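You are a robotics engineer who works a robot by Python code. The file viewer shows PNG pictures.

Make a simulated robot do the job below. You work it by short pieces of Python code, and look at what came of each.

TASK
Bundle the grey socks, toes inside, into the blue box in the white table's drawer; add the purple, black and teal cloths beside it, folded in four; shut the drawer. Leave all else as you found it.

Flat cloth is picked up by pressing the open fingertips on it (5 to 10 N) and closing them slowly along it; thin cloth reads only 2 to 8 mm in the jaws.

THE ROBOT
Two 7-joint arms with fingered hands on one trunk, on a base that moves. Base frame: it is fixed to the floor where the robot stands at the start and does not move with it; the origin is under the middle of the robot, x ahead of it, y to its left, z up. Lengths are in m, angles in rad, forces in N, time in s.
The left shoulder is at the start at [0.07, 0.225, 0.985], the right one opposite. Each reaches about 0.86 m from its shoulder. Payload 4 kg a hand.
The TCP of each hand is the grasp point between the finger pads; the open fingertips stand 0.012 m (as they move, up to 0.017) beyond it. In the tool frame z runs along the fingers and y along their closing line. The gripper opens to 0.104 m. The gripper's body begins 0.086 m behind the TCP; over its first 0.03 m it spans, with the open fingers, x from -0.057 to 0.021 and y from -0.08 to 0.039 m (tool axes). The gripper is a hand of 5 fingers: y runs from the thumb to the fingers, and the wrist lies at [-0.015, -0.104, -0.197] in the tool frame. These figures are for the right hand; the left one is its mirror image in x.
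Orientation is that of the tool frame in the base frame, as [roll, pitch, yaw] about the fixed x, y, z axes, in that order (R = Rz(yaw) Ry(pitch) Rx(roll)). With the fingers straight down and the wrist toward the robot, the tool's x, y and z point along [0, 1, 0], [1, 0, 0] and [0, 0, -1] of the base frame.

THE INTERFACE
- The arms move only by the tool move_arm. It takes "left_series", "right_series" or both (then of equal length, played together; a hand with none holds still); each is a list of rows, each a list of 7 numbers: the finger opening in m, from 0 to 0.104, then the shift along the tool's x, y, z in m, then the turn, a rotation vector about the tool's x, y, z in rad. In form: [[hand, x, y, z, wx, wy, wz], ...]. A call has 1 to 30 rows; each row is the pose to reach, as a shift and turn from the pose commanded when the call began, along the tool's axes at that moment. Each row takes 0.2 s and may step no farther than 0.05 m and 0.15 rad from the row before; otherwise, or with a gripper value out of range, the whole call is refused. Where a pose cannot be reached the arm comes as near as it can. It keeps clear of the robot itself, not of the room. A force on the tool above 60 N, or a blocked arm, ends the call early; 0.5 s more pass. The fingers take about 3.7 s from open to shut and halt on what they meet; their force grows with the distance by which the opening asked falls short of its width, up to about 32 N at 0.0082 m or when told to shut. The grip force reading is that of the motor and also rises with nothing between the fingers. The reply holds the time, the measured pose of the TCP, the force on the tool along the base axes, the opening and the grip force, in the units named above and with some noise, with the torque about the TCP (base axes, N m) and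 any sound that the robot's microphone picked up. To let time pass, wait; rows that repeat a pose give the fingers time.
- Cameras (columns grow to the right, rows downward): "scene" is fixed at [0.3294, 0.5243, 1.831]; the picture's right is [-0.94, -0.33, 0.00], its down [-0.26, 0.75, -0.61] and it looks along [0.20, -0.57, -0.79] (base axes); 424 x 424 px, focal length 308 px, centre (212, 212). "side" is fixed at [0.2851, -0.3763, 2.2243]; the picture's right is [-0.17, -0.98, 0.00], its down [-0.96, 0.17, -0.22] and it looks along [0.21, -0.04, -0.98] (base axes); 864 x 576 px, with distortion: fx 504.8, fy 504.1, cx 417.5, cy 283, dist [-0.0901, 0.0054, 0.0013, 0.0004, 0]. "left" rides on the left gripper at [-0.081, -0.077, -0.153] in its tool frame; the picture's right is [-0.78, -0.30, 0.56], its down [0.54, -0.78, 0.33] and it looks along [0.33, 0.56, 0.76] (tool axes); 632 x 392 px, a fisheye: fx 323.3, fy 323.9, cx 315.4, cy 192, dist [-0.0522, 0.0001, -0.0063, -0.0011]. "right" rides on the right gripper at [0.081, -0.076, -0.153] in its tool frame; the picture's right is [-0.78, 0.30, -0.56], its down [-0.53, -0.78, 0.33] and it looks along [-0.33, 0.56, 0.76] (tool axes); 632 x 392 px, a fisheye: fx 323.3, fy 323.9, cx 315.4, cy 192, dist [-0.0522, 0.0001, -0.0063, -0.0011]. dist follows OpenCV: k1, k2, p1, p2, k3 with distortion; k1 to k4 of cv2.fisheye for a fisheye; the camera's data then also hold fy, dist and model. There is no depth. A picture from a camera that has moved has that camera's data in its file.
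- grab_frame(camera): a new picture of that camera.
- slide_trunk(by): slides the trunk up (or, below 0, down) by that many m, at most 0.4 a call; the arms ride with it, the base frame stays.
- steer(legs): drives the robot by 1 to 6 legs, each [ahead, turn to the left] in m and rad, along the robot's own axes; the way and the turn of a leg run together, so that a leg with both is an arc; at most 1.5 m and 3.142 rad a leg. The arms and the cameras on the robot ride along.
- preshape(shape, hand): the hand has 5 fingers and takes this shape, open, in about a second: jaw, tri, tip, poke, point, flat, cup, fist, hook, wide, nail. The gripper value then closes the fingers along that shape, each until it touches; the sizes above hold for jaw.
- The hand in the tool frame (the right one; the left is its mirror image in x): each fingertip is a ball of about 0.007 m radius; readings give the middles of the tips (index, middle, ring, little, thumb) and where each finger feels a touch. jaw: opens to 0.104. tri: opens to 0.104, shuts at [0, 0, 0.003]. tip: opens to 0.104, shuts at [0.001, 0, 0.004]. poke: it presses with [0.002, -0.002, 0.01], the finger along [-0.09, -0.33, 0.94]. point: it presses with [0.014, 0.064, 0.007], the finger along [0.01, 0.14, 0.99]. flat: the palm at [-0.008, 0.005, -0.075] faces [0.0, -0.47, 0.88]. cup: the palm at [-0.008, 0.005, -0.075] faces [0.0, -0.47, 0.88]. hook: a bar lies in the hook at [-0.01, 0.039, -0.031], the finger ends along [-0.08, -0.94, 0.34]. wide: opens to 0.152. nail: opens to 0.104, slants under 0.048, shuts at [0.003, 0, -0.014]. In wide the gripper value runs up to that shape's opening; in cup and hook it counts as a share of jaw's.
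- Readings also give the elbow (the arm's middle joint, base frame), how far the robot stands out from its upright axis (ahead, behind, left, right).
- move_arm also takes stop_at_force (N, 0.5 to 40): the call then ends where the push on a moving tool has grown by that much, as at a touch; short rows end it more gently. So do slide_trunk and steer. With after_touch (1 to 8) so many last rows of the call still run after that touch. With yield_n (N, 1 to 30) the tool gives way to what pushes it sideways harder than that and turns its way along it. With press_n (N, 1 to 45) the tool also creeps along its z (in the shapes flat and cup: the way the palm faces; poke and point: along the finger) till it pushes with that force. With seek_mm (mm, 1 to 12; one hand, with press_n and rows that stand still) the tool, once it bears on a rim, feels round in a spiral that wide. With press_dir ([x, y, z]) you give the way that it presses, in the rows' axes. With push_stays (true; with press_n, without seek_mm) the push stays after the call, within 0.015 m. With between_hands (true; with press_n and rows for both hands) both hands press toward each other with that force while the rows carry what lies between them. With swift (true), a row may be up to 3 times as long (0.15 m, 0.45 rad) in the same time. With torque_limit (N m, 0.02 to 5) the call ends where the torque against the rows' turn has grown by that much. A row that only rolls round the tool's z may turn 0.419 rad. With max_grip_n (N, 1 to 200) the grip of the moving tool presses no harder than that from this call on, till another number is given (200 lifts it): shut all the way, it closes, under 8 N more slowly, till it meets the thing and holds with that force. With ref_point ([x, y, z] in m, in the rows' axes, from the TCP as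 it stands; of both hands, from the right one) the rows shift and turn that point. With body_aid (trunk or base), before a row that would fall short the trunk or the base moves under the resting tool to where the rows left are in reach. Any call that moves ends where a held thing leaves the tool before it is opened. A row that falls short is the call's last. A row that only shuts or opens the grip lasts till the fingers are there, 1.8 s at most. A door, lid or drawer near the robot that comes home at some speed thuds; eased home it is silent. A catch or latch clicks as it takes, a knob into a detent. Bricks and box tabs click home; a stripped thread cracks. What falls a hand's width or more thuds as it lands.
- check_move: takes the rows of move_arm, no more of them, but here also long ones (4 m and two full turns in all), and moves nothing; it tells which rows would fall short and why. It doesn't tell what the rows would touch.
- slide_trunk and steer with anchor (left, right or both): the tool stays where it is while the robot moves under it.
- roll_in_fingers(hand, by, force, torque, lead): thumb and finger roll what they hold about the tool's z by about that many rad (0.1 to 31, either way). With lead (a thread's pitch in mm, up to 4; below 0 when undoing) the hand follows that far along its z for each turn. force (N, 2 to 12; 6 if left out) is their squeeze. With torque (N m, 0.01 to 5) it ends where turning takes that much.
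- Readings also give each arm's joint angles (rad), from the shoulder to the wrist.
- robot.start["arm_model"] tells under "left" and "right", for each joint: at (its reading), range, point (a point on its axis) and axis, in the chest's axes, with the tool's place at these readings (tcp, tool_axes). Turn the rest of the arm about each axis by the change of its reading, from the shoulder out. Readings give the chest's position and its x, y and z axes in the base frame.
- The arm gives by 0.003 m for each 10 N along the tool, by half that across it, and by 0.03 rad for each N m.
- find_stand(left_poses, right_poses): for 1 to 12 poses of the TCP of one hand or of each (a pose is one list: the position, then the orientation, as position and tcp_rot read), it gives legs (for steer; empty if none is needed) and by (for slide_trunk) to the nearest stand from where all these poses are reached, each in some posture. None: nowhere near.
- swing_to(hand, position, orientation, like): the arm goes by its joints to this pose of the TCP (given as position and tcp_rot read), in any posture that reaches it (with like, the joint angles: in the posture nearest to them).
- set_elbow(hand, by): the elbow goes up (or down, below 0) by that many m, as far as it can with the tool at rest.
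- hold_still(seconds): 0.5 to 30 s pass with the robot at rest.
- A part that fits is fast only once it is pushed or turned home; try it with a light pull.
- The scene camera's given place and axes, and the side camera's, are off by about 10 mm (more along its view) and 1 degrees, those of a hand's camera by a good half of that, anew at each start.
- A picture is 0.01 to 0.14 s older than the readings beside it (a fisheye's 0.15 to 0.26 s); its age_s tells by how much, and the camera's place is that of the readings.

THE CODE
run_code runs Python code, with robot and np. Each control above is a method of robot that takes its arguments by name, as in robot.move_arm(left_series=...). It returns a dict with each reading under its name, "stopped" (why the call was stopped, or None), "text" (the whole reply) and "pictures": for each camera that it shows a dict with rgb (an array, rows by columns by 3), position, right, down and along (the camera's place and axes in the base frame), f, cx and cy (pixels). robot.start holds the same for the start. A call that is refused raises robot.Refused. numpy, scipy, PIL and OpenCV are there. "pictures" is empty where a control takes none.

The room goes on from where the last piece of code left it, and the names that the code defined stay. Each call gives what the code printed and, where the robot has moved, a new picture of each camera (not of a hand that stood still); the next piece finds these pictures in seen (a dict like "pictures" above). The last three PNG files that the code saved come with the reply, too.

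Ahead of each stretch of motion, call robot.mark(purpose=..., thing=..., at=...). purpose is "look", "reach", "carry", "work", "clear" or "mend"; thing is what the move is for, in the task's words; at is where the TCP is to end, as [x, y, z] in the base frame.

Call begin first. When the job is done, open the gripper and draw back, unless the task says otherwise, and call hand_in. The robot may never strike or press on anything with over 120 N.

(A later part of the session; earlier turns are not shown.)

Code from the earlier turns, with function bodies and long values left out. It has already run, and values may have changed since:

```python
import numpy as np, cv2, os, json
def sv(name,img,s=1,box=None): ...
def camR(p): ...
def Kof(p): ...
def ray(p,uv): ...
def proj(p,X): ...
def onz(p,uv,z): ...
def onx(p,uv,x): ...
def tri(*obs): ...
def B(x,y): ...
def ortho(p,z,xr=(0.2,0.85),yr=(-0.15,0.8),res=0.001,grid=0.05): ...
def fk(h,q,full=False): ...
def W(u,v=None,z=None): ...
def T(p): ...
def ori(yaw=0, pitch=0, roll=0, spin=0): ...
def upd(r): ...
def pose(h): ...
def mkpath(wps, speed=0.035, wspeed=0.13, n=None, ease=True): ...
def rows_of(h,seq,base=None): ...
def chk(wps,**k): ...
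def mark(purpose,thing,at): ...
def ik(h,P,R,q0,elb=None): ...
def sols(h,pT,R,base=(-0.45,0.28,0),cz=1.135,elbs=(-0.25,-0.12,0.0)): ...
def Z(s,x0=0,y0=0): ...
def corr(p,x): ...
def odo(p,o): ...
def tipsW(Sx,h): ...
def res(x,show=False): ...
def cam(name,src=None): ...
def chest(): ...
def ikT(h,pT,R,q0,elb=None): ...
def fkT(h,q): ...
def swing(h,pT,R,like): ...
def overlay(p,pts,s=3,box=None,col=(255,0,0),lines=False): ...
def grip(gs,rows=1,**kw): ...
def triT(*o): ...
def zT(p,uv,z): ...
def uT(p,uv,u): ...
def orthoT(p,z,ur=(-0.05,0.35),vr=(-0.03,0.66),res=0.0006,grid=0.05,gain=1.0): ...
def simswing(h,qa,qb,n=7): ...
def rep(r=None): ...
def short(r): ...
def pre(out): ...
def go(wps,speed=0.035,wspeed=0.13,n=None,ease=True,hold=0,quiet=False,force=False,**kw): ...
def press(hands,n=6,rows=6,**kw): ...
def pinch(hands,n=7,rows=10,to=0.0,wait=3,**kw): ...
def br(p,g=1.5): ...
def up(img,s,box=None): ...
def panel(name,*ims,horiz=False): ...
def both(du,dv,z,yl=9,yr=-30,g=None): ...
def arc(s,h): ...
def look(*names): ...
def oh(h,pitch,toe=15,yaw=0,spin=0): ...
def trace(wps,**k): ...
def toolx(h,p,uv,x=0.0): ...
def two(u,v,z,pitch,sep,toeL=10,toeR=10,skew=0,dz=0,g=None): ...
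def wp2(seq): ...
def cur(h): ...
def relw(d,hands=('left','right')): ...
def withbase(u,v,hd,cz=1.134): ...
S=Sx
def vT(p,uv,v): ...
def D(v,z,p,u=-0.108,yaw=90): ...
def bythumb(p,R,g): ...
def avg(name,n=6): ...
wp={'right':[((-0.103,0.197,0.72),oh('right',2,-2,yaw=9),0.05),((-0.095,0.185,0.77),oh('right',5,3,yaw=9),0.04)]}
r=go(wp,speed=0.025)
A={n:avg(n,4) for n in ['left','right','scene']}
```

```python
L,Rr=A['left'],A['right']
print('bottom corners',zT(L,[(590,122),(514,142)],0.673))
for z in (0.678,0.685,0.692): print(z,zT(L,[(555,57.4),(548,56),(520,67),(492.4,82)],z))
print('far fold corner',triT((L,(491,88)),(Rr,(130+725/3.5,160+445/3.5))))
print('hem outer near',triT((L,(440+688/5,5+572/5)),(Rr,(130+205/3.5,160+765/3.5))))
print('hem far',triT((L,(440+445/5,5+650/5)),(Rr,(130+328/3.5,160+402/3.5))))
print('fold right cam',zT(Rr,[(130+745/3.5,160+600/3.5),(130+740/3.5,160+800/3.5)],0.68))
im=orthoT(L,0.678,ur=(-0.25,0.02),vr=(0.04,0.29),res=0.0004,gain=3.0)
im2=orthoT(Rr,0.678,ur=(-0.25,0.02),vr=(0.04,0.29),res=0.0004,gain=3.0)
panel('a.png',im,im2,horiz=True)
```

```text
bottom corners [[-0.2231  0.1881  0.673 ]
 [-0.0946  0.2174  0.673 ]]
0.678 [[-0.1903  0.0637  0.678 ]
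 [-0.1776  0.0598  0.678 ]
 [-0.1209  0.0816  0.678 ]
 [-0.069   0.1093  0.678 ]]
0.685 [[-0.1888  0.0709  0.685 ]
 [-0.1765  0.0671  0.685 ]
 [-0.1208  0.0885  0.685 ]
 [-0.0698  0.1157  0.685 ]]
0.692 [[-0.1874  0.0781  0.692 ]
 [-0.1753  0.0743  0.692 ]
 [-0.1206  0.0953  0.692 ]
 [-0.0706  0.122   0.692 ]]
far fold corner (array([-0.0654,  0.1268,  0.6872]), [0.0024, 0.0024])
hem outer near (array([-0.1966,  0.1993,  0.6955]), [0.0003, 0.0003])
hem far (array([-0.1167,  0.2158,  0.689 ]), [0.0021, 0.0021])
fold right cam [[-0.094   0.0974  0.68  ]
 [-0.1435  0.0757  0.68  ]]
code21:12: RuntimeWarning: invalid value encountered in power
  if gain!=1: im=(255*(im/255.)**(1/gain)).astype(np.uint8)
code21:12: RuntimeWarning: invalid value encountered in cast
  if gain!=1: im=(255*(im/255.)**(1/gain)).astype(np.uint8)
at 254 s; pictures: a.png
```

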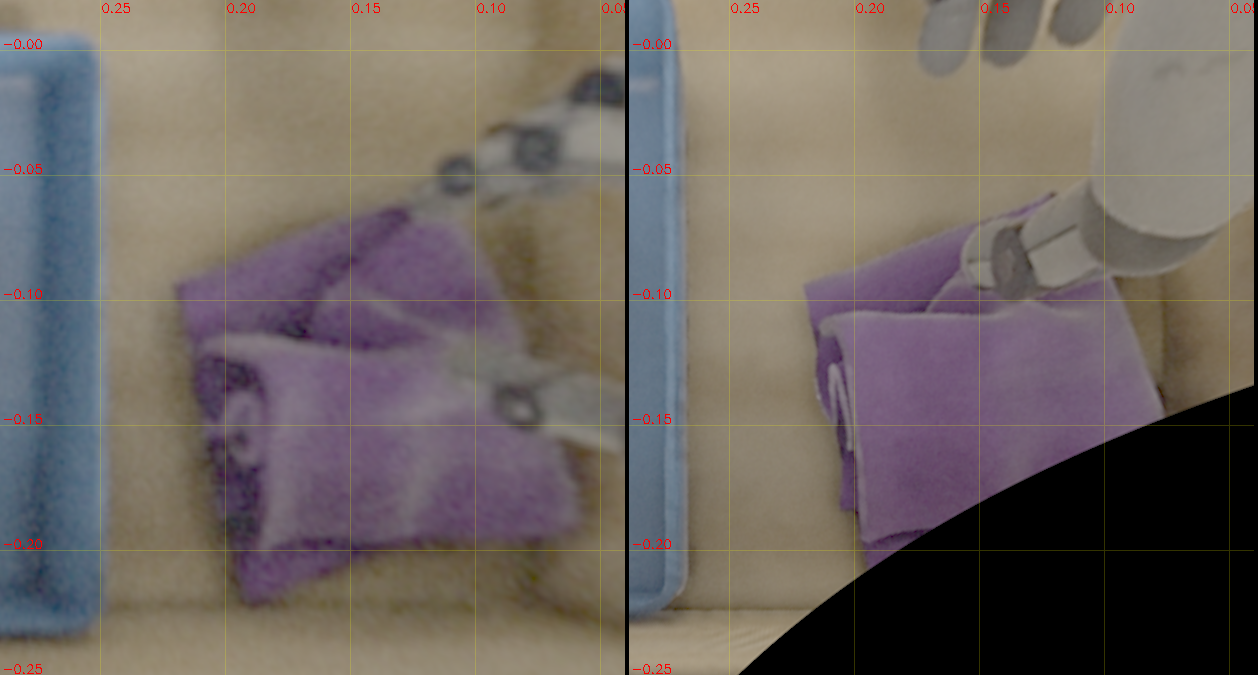

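```python
def byfinger(p,R,g):
    # TCP (table frame) so that the midpoint of index/middle tip centres is at p
    off=R@np.array([-0.0025,g/2+0.0065,0.004])
    return (T(W(*p)-off),R,g)
print(bythumb((-0.1,0.1,0.7),ori(yaw=90,pitch=0),0.04)[0],byfinger((-0.1,0.1,0.7),ori(yaw=90,pitch=0),0.04)[0])
wpA={'right':[((-0.11,0.175,0.77),ori(yaw=45,pitch=-5),0.03),((-0.125,0.15,0.755),ori(yaw=85,pitch=-15),0.022),byfinger((-0.1325,0.123,0.715),ori(yaw=102,pitch=-22),0.022)]}
trace({'right':wpA['right']+[byfinger((-0.1325,0.123,0.683),ori(yaw=102,pitch=-22),0.022),byfinger((-0.113,0.172,0.683),ori(yaw=92,pitch=-15),0.03),byfinger((-0.113,0.172,0.683),ori(yaw=92,pitch=6),0.04),((-0.11,0.2,0.83),ori(yaw=90,pitch=20),0)]})
```

```text
[-0.1    0.127  0.702] [-0.1025  0.0735  0.704 ]
right 3 [-0.11  0.18  0.77] wr [-0.18  0.11  0.97] el [-0.19 -0.2   0.94] [ 0.92  0.35 -1.48  2.02  0.43 -1.36  1.03] 0.0 0.0
right 7 [-0.12  0.17  0.77] wr [-0.14  0.1   0.98] el [-0.17 -0.21  0.98] [ 1.05  0.39 -1.53  1.94  0.83 -1.17  0.5 ] 0.0 0.0
right 11 [-0.13  0.14  0.75] wr [-0.11  0.1   0.97] el [-0.16 -0.21  1.  ] [ 1.13  0.38 -1.6   1.85  1.15 -1.14 -0.08] 0.0 0.0
right 15 [-0.12  0.14  0.69] wr [-0.1   0.1   0.91] el [-0.17 -0.2   0.98] [ 1.06  0.34 -1.66  1.69  1.15 -1.06 -0.29] 0.0 0.0
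right 19 [-0.11  0.15  0.69] wr [-0.1   0.02  0.87] el [-0.22 -0.26  0.95] [ 0.89  0.54 -1.53  1.7   1.4  -0.66 -0.66] 0.0 0.0
right 23 [-0.11  0.19  0.81] wr [-0.1   0.03  0.96] el [-0.2  -0.26  0.97] [ 0.98  0.56 -1.41  1.89  1.46 -0.66 -0.5 ] 0.0 0.0
right 24 [-0.11  0.2   0.83] wr [-0.1   0.03  0.98] el [-0.2  -0.26  0.98] [ 1.    0.55 -1.39  1.91  1.46 -0.66 -0.47] 0.0 0.0
at 254 s; pictures: none, as the robot has not moved
```

```python
mark('mend','purple cloth',(-0.128,0.108,0.693))
r=go(wpA,speed=0.03); 
r=go({'right':[byfinger((-0.1325,0.123,0.679),ori(yaw=102,pitch=-22),0.022)]},n=5,stop_at_force=5); short(r); print(r['stopped'])
print([np.round(T(t),4) for t in tipsW(S,'right')])
A={n:avg(n,3) for n in ['left','right','scene']}
panel('a.png',up(br(A['left'],2.0),5,(440,5,600,165)),up(br(A['scene'],1.6),9,(210,265,290,350)),horiz=True)
panel('b.png',up(br(A['right'],2.0),2.5,(100,100,500,392)),horiz=False)
```

```text
left T [-0.0002  0.4302  0.92  ] z [ 0.05 -0.08 -1.  ] y [ 0.57 -0.82  0.09] w 0.0263 gf 0.0 F [-0.3  0.8 -0.5] elb [-0.34  0.67  1.1 ] q [ 1.1   1.33 -1.11  1.82  1.86 -0.96 -0.6 ]
right T [-0.1313  0.108   0.7252] z [ 0.08 -0.37 -0.93] y [-0.19  0.91 -0.38] w 0.0229 gf 0.0 F [-1.7  0.4  0.8] elb [-0.16 -0.21  1.01] q [ 1.16  0.39 -1.7   1.82  1.21 -1.16 -0.32]
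base T [-0.5067  0.1247] hd -0.011 chest z 1.1336 t 257.3
STOPPED: stopped in row 5 (right hand): the force on the tool changed by as much as was asked; the commanded pose now lies on the row's line, as far along as the tool got
left T [-0.0006  0.4301  0.9202] z [ 0.05 -0.08 -1.  ] y [ 0.57 -0.82  0.09] w 0.0263 gf 0.0 F [-1.3  0.5 -0.1] elb [-0.34  0.67  1.1 ] q [ 1.1   1.33 -1.11  1.82  1.86 -0.96 -0.6 ]
right T [-0.1322  0.1089  0.6952] z [ 0.08 -0.36 -0.93] y [-0.19  0.91 -0.37] w 0.0218 gf 0.0 F [-2.5 -0.4  4.8] elb [-0.16 -0.21  1.  ] q [ 1.12  0.38 -1.73  1.76  1.18 -1.1  -0.35]
base T [-0.5067  0.1247] hd -0.011 chest z 1.1331 t 259.5
  | stopped in row 5 (right hand): the force on the tool changed by as much as was asked; the commanded pose now lies on the row's line, as far along as the tool got
stopped in row 5 (right hand): the force on the tool changed by as much as was asked; the commanded pose now lies on the row's line, as far along as the tool got
[array([-0.1412,  0.1218,  0.6869]), array([-0.1246,  0.1248,  0.6855]), array([-0.1085,  0.1318,  0.6879]), array([-0.0952,  0.1411,  0.6982]), array([-0.1281,  0.0911,  0.6996])]
at 259 s; pictures: scene, right, side, a.png, b.png
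```

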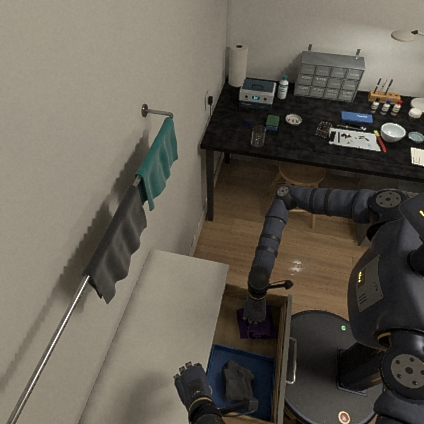

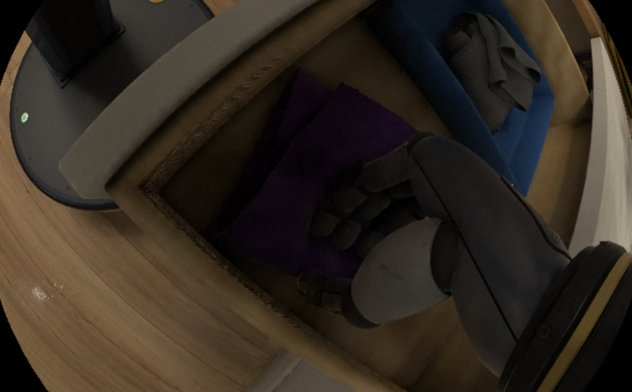

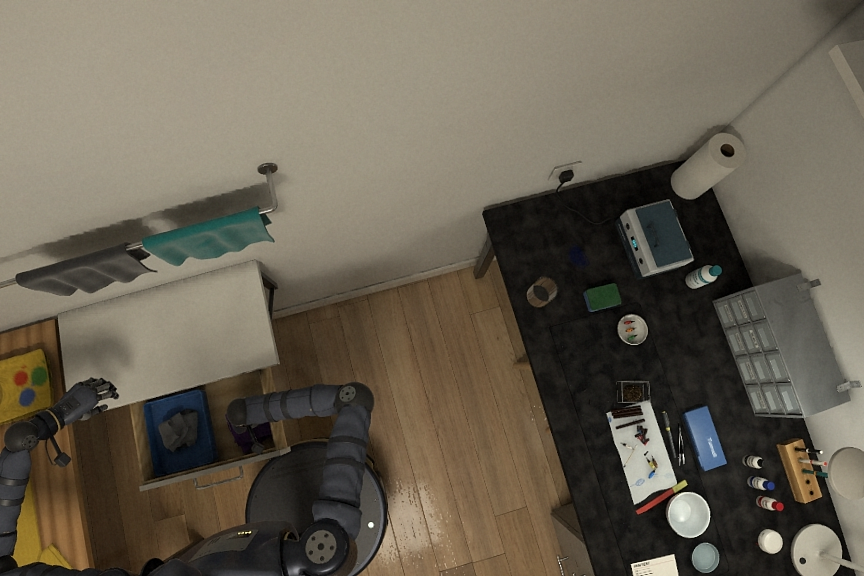

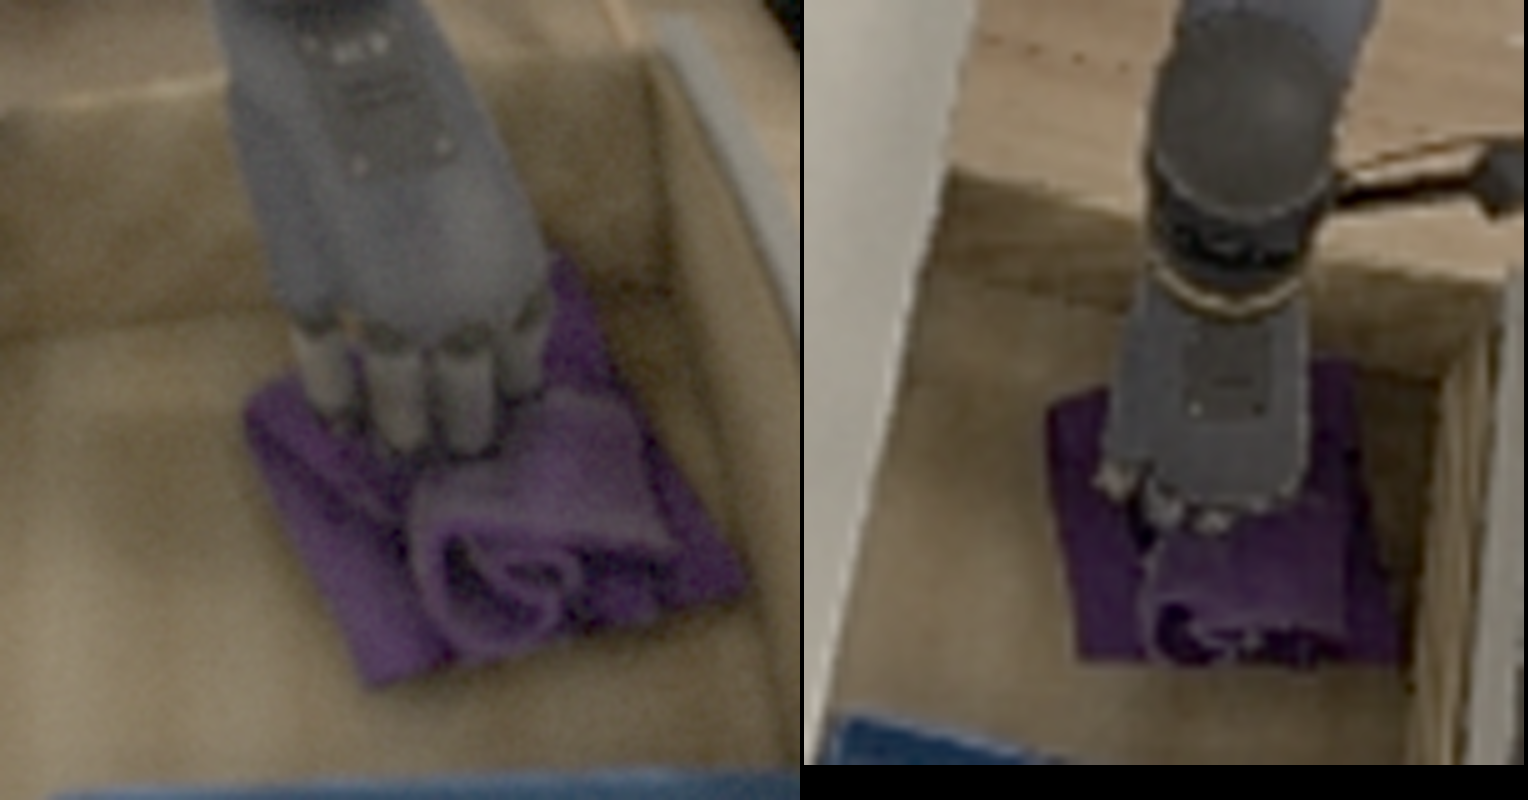

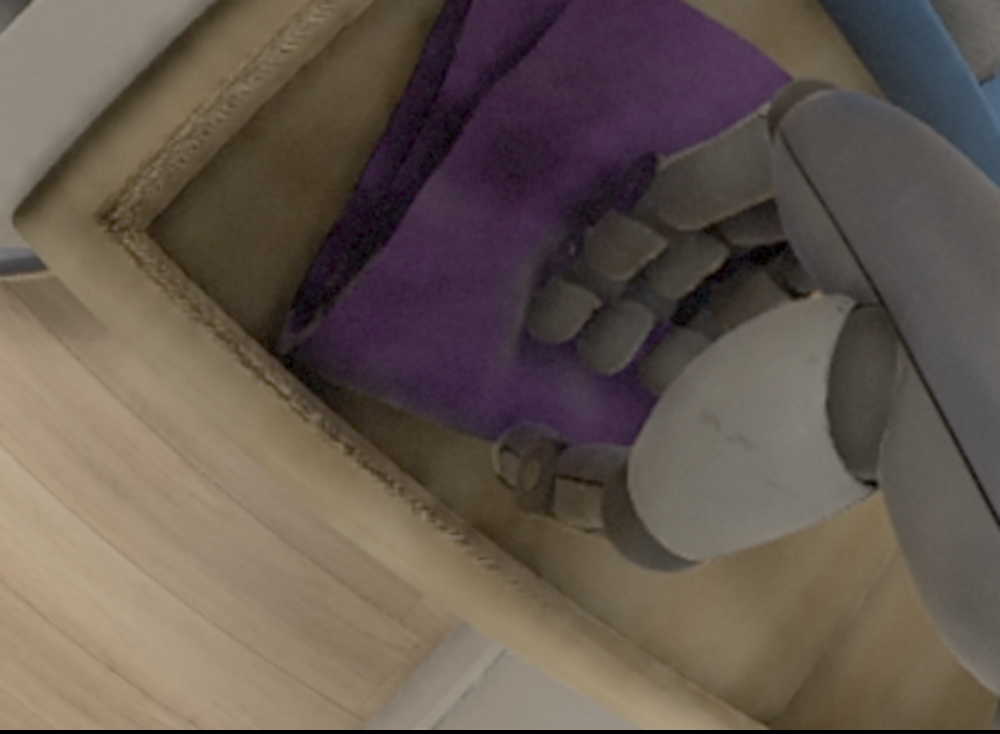

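```python
wp={'right':[byfinger((-0.126,0.142,0.6835),ori(yaw=99,pitch=-18),0.028),byfinger((-0.118,0.16,0.6825),ori(yaw=95,pitch=-8),0.038),byfinger((-0.113,0.172,0.6815),ori(yaw=92,pitch=5),0.043)]}
r=go(wp,n=9); short(r)
print([np.round(T(t),4) for t in tipsW(S,'right')])
A={n:avg(n,3) for n in ['left','right','scene']}
panel('a.png',up(br(A['left'],2.0),5,(440,5,600,165)),up(br(A['scene'],1.6),9,(210,265,290,350)),horiz=True)
panel('b.png',up(br(A['right'],2.0),2.5,(100,100,500,392)),horiz=False)
```

```text
left T [-0.0008  0.4303  0.9204] z [ 0.05 -0.08 -1.  ] y [ 0.57 -0.82  0.09] w 0.0263 gf 0.1 F [-1.1  0.5 -0.1] elb [-0.34  0.67  1.1 ] q [ 1.11  1.33 -1.11  1.82  1.86 -0.96 -0.6 ]
right T [-0.115   0.1436  0.6851] z [-0.01  0.1  -1.  ] y [-0.04  0.99  0.1 ] w 0.0444 gf 0.2 F [-3.  -1.7  6.8] elb [-0.21 -0.25  0.96] q [ 0.92  0.54 -1.57  1.7   1.38 -0.67 -0.62]
base T [-0.5067  0.1247] hd -0.011 chest z 1.1331 t 261.9
[array([-0.1222,  0.1738,  0.6838]), array([-0.1049,  0.173 ,  0.6835]), array([-0.0875,  0.1735,  0.6883]), array([-0.0745,  0.1747,  0.6998]), array([-0.1137,  0.1154,  0.6793])]
at 262 s; pictures: scene, right, side, a.png, b.png
```

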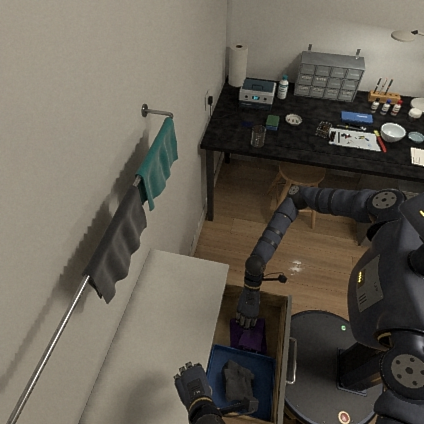

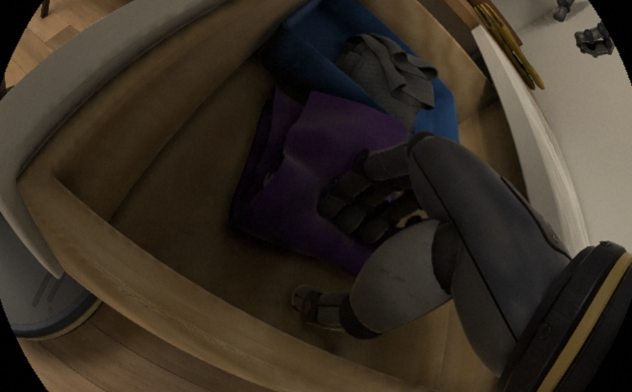

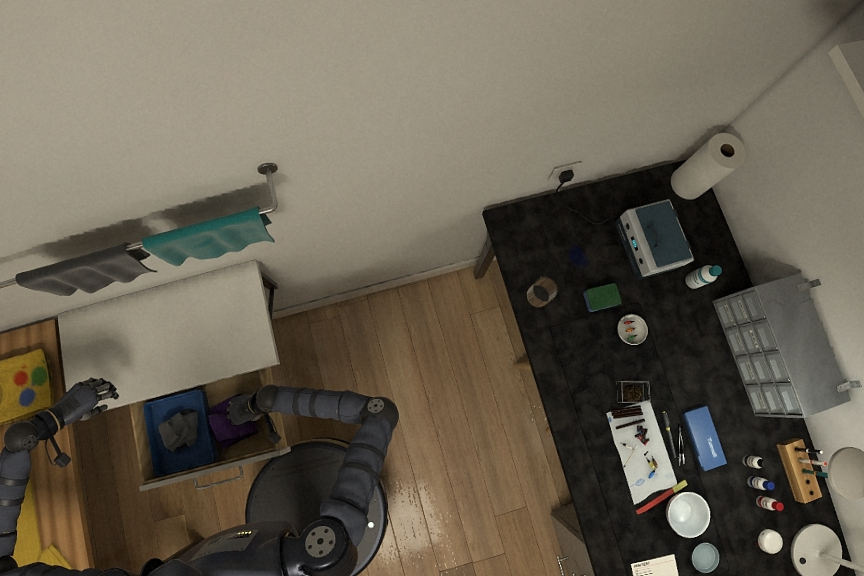

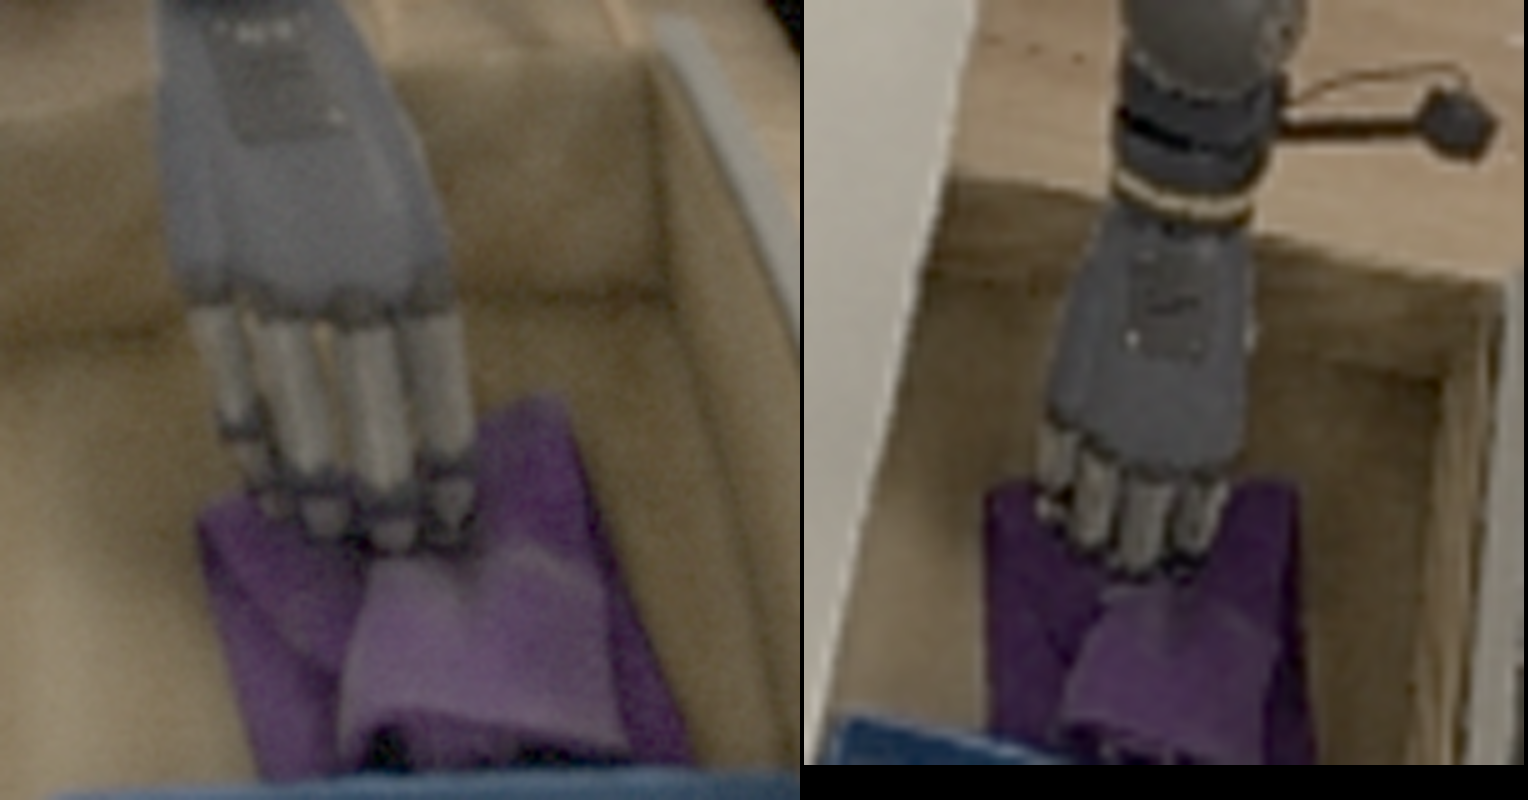

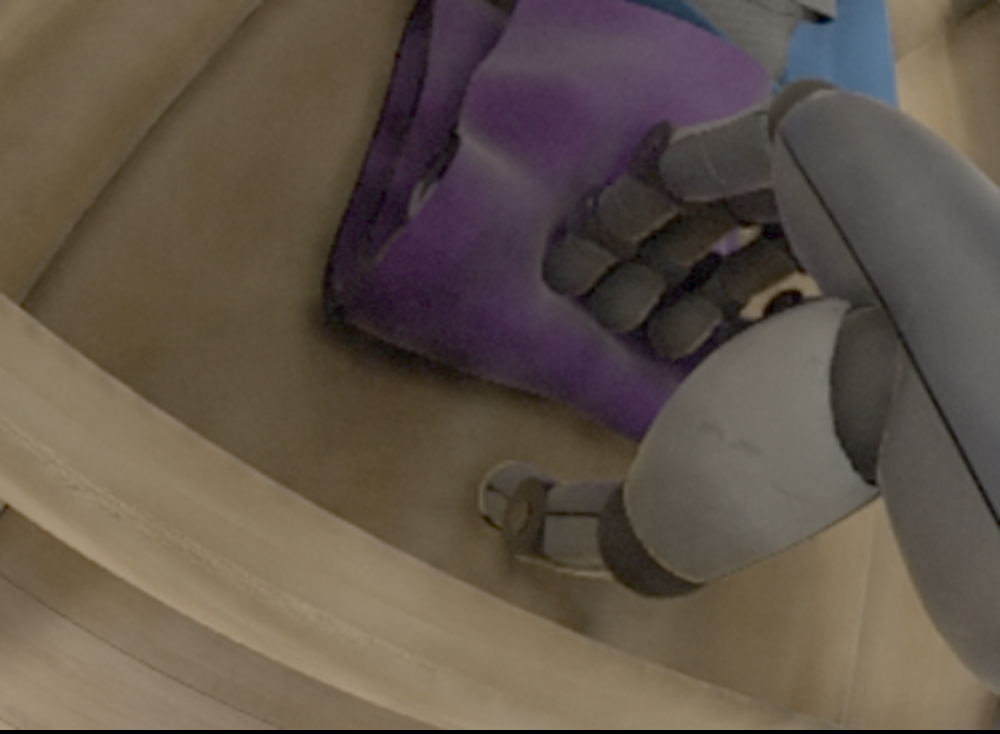

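```python
pf=(-0.113,0.172,0.6815)
wp={'right':[byfinger(pf,ori(yaw=92,pitch=11),0.032),byfinger(pf,ori(yaw=92,pitch=14),0.018),byfinger((-0.113,0.172,0.683),ori(yaw=92,pitch=14),0.004)]}
r=go(wp,n=9,ease=False,quiet=True)
r=grip({'right':0},2); short(r)
r=go({'right':[((-0.113,0.17,0.72),ori(yaw=92,pitch=14),0)]},speed=0.015); short(r)
A={n:avg(n,3) for n in ['left','right','scene']}
panel('a.png',up(br(A['left'],2.0),5,(440,5,600,165)),up(br(A['scene'],1.6),9,(210,265,290,350)),horiz=True)
panel('b.png',up(br(A['right'],2.0),2.5,(100,60,500,392)),horiz=False)
```

```text
left T [-0.0005  0.4302  0.9203] z [ 0.05 -0.08 -1.  ] y [ 0.57 -0.82  0.09] w 0.0263 gf 0.0 F [-1.2  0.5 -0.2] elb [-0.34  0.67  1.1 ] q [ 1.11  1.33 -1.11  1.82  1.86 -0.96 -0.6 ]
right T [-0.1139  0.1636  0.6854] z [-0.    0.24 -0.97] y [-0.04  0.97  0.24] w 0.0041 gf 32.1 F [ 0.8 -0.6  8.2] elb [-0.22 -0.25  0.94] q [ 0.84  0.53 -1.51  1.66  1.54 -0.58 -0.84]
base T [-0.5067  0.1247] hd -0.011 chest z 1.1331 t 265.1
left T [-0.0001  0.4302  0.9202] z [ 0.05 -0.08 -1.  ] y [ 0.57 -0.82  0.09] w 0.0263 gf 0.0 F [-1.2  0.5 -0.1] elb [-0.34  0.67  1.1 ] q [ 1.11  1.33 -1.11  1.82  1.86 -0.96 -0.6 ]
right T [-0.1132  0.169   0.7158] z [-0.01  0.24 -0.97] y [-0.03  0.97  0.24] w 0.0037 gf 31.8 F [-0.1 -1.1 -1.1] elb [-0.21 -0.26  0.95] q [ 0.91  0.54 -1.52  1.72  1.5  -0.61 -0.71]
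base T [-0.5067  0.1247] hd -0.011 chest z 1.1332 t 266.3
at 266 s; pictures: scene, right, side, a.png, b.png
```

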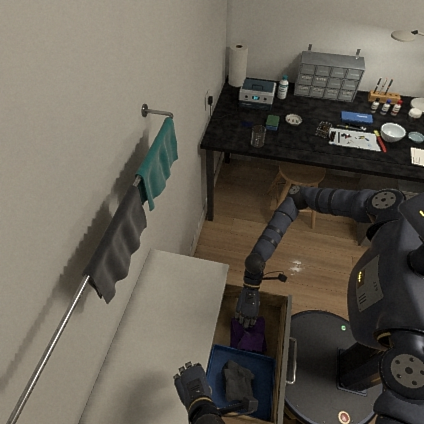

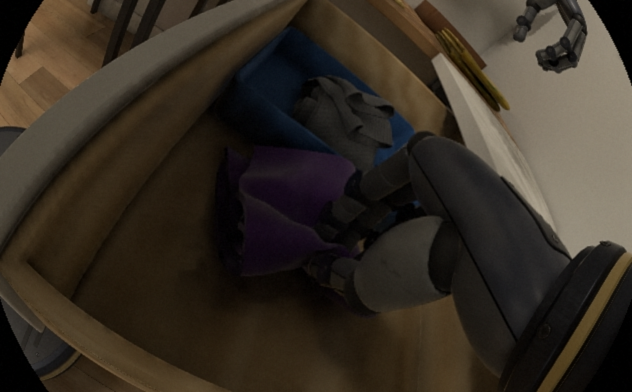

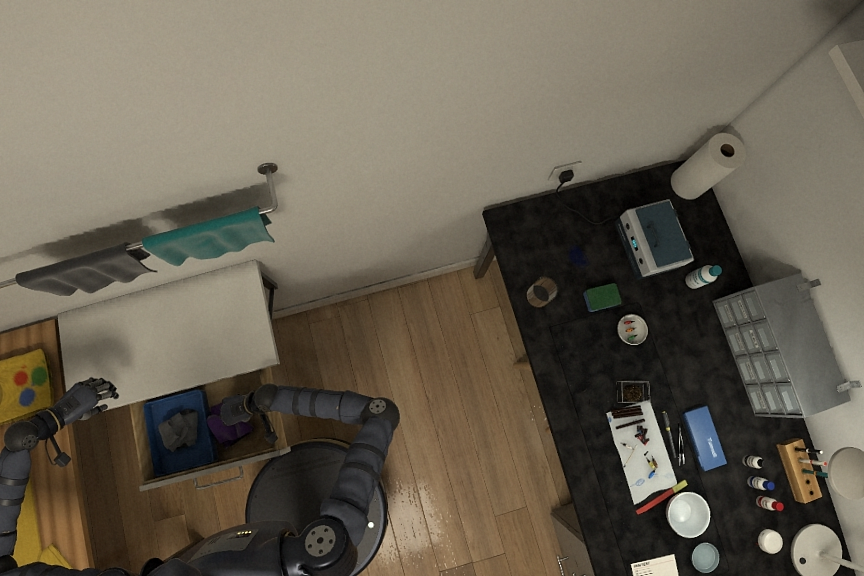

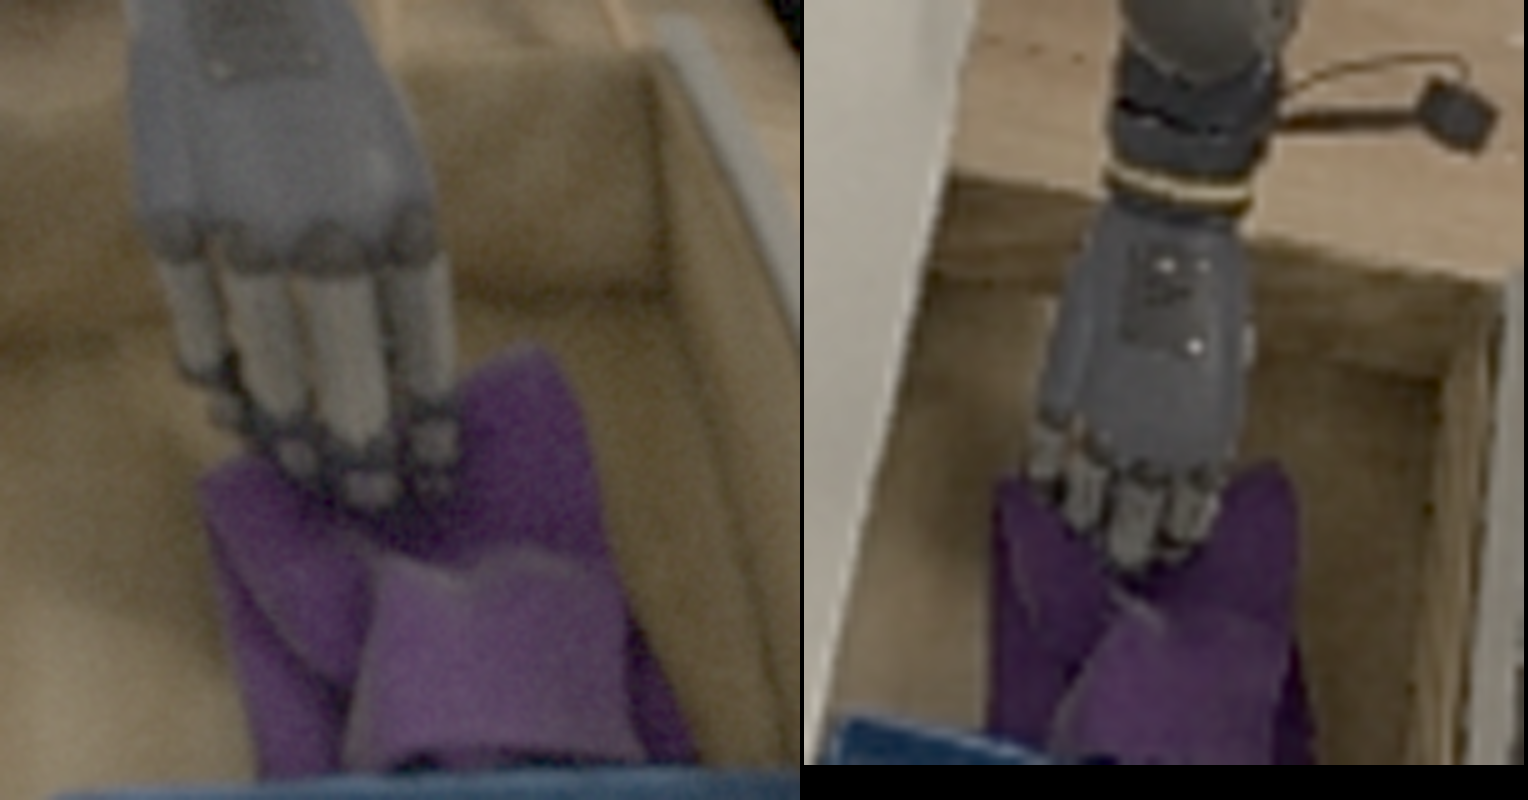

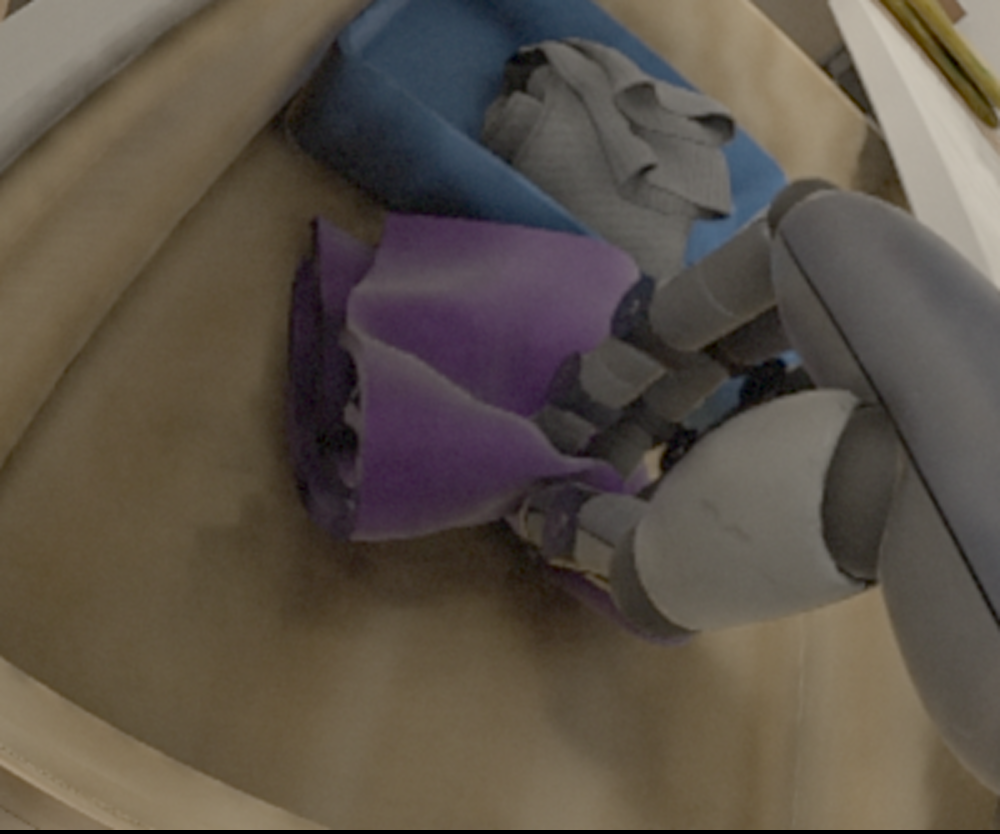

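```python
r=go({'right':[((-0.113,0.185,0.77),ori(yaw=91,pitch=12),0),((-0.115,0.195,0.825),ori(yaw=90,pitch=10),0)]},speed=0.03); short(r)
A={n:avg(n,4) for n in ['left','right','scene']}
panel('a.png',up(br(A['left'],2.0),5,(440,0,600,160)),up(br(A['scene'],1.6),9,(210,265,290,350)),horiz=True)
panel('b.png',up(br(A['right'],2.0),2.5,(100,60,500,392)),horiz=False)
```

```text
left T [-0.0002  0.4302  0.9201] z [ 0.05 -0.08 -1.  ] y [ 0.57 -0.82  0.09] w 0.0263 gf 0.1 F [-1.2  0.5  0. ] elb [-0.34  0.67  1.1 ] q [ 1.1   1.33 -1.11  1.82  1.86 -0.96 -0.6 ]
right T [-0.1149  0.1947  0.8252] z [ 0.    0.18 -0.98] y [-0.    0.98  0.18] w 0.0037 gf 31.6 F [-0.7  0.1 -0.3] elb [-0.18 -0.24  1.  ] q [ 1.11  0.5  -1.47  1.92  1.34 -0.78 -0.27]
base T [-0.5067  0.1247] hd -0.011 chest z 1.1334 t 267.8
at 268 s; pictures: scene, right, side, a.png, b.png
```

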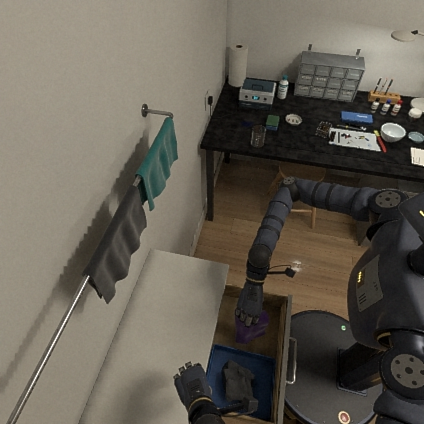

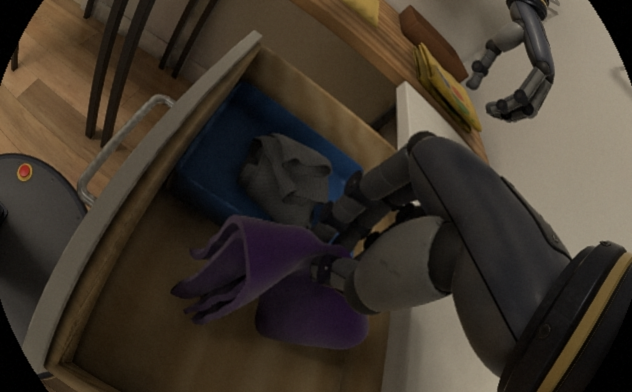

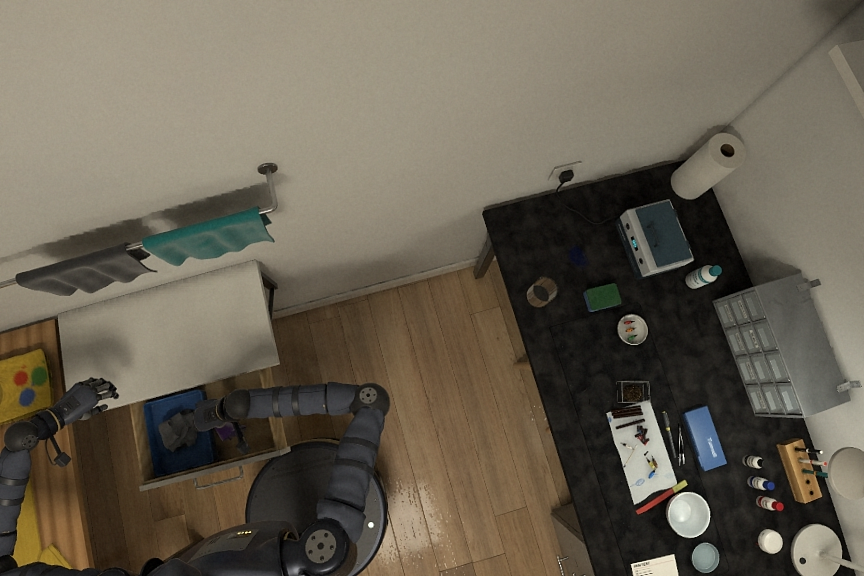

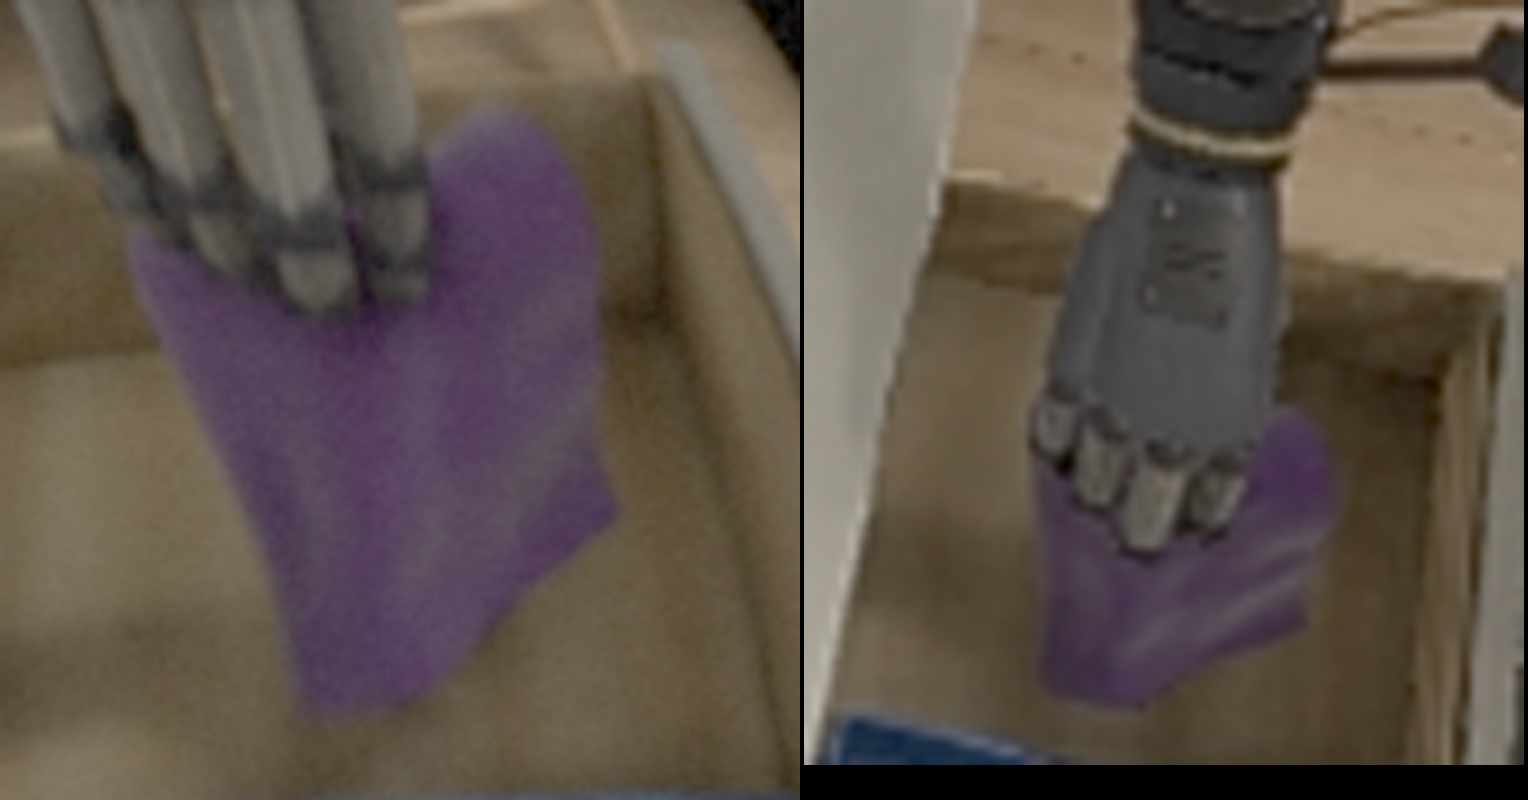

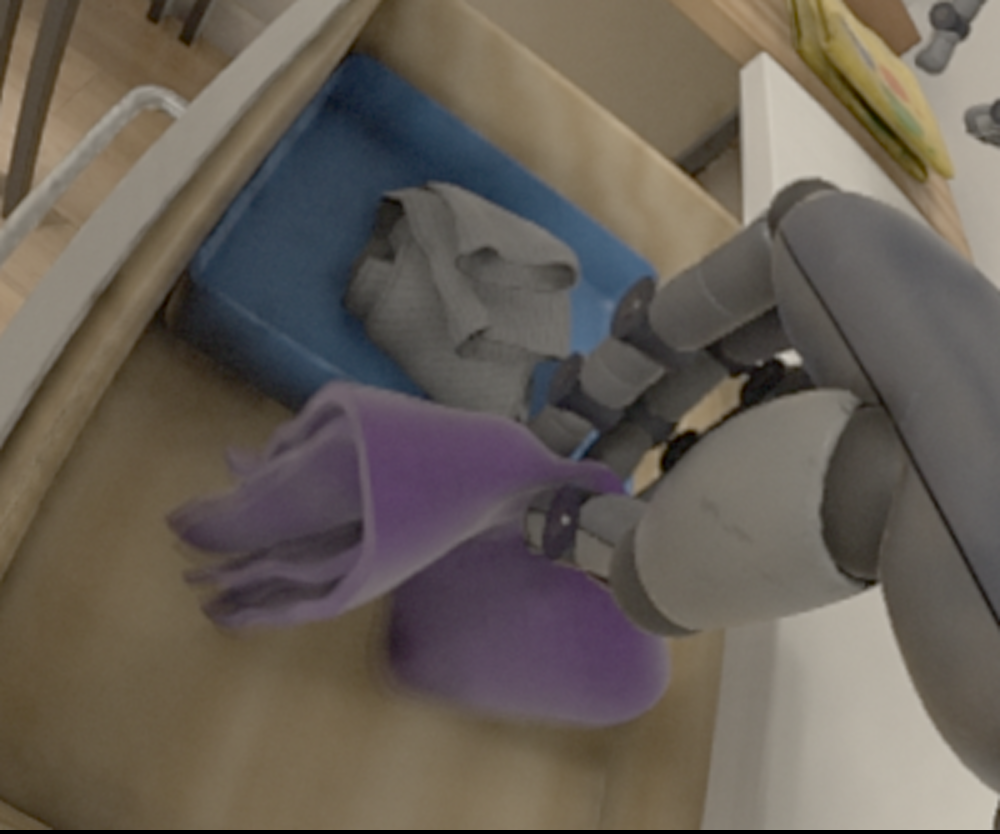

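```python
L,Rr,Sc=A['left'],A['right'],A['scene']
for z in (0.705,0.72): 
    print(z,'bottom far',zT(Rr,[(258,332)],z),'near corners',zT(Rr,[(100+170/2.5,60+517/2.5),(100+187/2.5,60+577/2.5),(100+215/2.5,60+622/2.5),(100+230/2.5,60+455/2.5)],z))
print('top far',triT((L,(510,143)),(Sc,(210+(1095-804)/9,265+705/9))))
print('top near',triT((L,(440+617/5,517/5)),(Sc,(210+(1308-804)/9,265+625/9))),triT((L,(440+617/5,517/5)),(Rr,(100+170/2.5,60+517/2.5))))
wp={'right':[D(0.225,0.815,32,-0.115)+(0,) if len(D(0.2,0.8,0))==2 else D(0.225,0.815,32,-0.115)]}
print(D(0.2,0.8,0))
seq=[((-0.115,0.235,0.82),ori(yaw=90,pitch=35),0),((-0.115,0.225,0.785),ori(yaw=90,pitch=35),0),((-0.115,0.19,0.755),ori(yaw=90,pitch=28),0),((-0.115,0.16,0.725),ori(yaw=90,pitch=18),0),((-0.115,0.14,0.695),ori(yaw=90,pitch=8),0)]
trace({'right':seq})
```

```text
0.705 bottom far [[-0.0866  0.1721  0.705 ]] near corners [[-0.1806  0.1869  0.705 ]
 [-0.1671  0.1713  0.705 ]
 [-0.1529  0.1621  0.705 ]
 [-0.1713  0.2189  0.705 ]]
0.72 bottom far [[-0.0933  0.1673  0.72  ]] near corners [[-0.1816  0.1813  0.72  ]
 [-0.169   0.1666  0.72  ]
 [-0.1556  0.158   0.72  ]
 [-0.173   0.2114  0.72  ]]
top far (array([-0.0968,  0.2518,  0.729 ]), [0.0051, 0.0051])
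top near (array([-0.1743,  0.2032,  0.7344]), [0.0023, 0.0023]) (array([-0.1787,  0.1844,  0.7102]), [0.0023, 0.0023])
((-0.108, 0.2, 0.8), array([[-0.9956, -0.0939,  0.    ],
       [-0.0939,  0.9956,  0.    ],
       [ 0.    ,  0.    , -1.    ]]))
right 3 [-0.12  0.23  0.82] wr [-0.1   0.04  0.92] el [-0.23 -0.25  0.93] [ 0.79  0.5  -1.29  1.82  1.71 -0.5  -0.88] 0.0 0.0
right 7 [-0.12  0.16  0.72] wr [-0.1   0.    0.88] el [-0.24 -0.27  0.94] [ 0.8   0.59 -1.4   1.76  1.49 -0.63 -0.76] 0.0 0.0
right 9 [-0.12  0.14  0.7 ] wr [-0.1   0.01  0.88] el [-0.23 -0.26  0.94] [ 0.83  0.57 -1.45  1.74  1.34 -0.7  -0.62] 0.0 0.0
at 268 s; pictures: none, as the robot has not moved
```

```python
r=go({'right':[((-0.115,0.235,0.82),ori(yaw=90,pitch=28),0),((-0.115,0.245,0.795),ori(yaw=90,pitch=38),0)]},speed=0.02); short(r)
A={n:avg(n,4) for n in ['left','right','scene','side']}
panel('a.png',up(br(A['left'],2.0),4,(420,20,620,220)),up(br(A['scene'],1.6),8,(200,285,290,385)),horiz=True)
panel('b.png',up(br(A['right'],2.0),2.5,(100,60,500,392)),horiz=False)
```

```text
left T [-0.0002  0.4302  0.9201] z [ 0.05 -0.08 -1.  ] y [ 0.57 -0.82  0.09] w 0.0263 gf 0.0 F [-1.2  0.5  0. ] elb [-0.34  0.67  1.1 ] q [ 1.1   1.33 -1.11  1.82  1.86 -0.96 -0.6 ]
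right T [-0.1151  0.2449  0.7945] z [-0.    0.61 -0.79] y [0.01 0.79 0.61] w 0.0026 gf 31.9 F [ 1.9 -1.7  0.5] elb [-0.24 -0.23  0.91] q [ 0.7   0.47 -1.26  1.73  1.83 -0.49 -1.09]
base T [-0.5067  0.1247] hd -0.011 chest z 1.1334 t 272.7
at 273 s; pictures: scene, right, side, a.png, b.png
```

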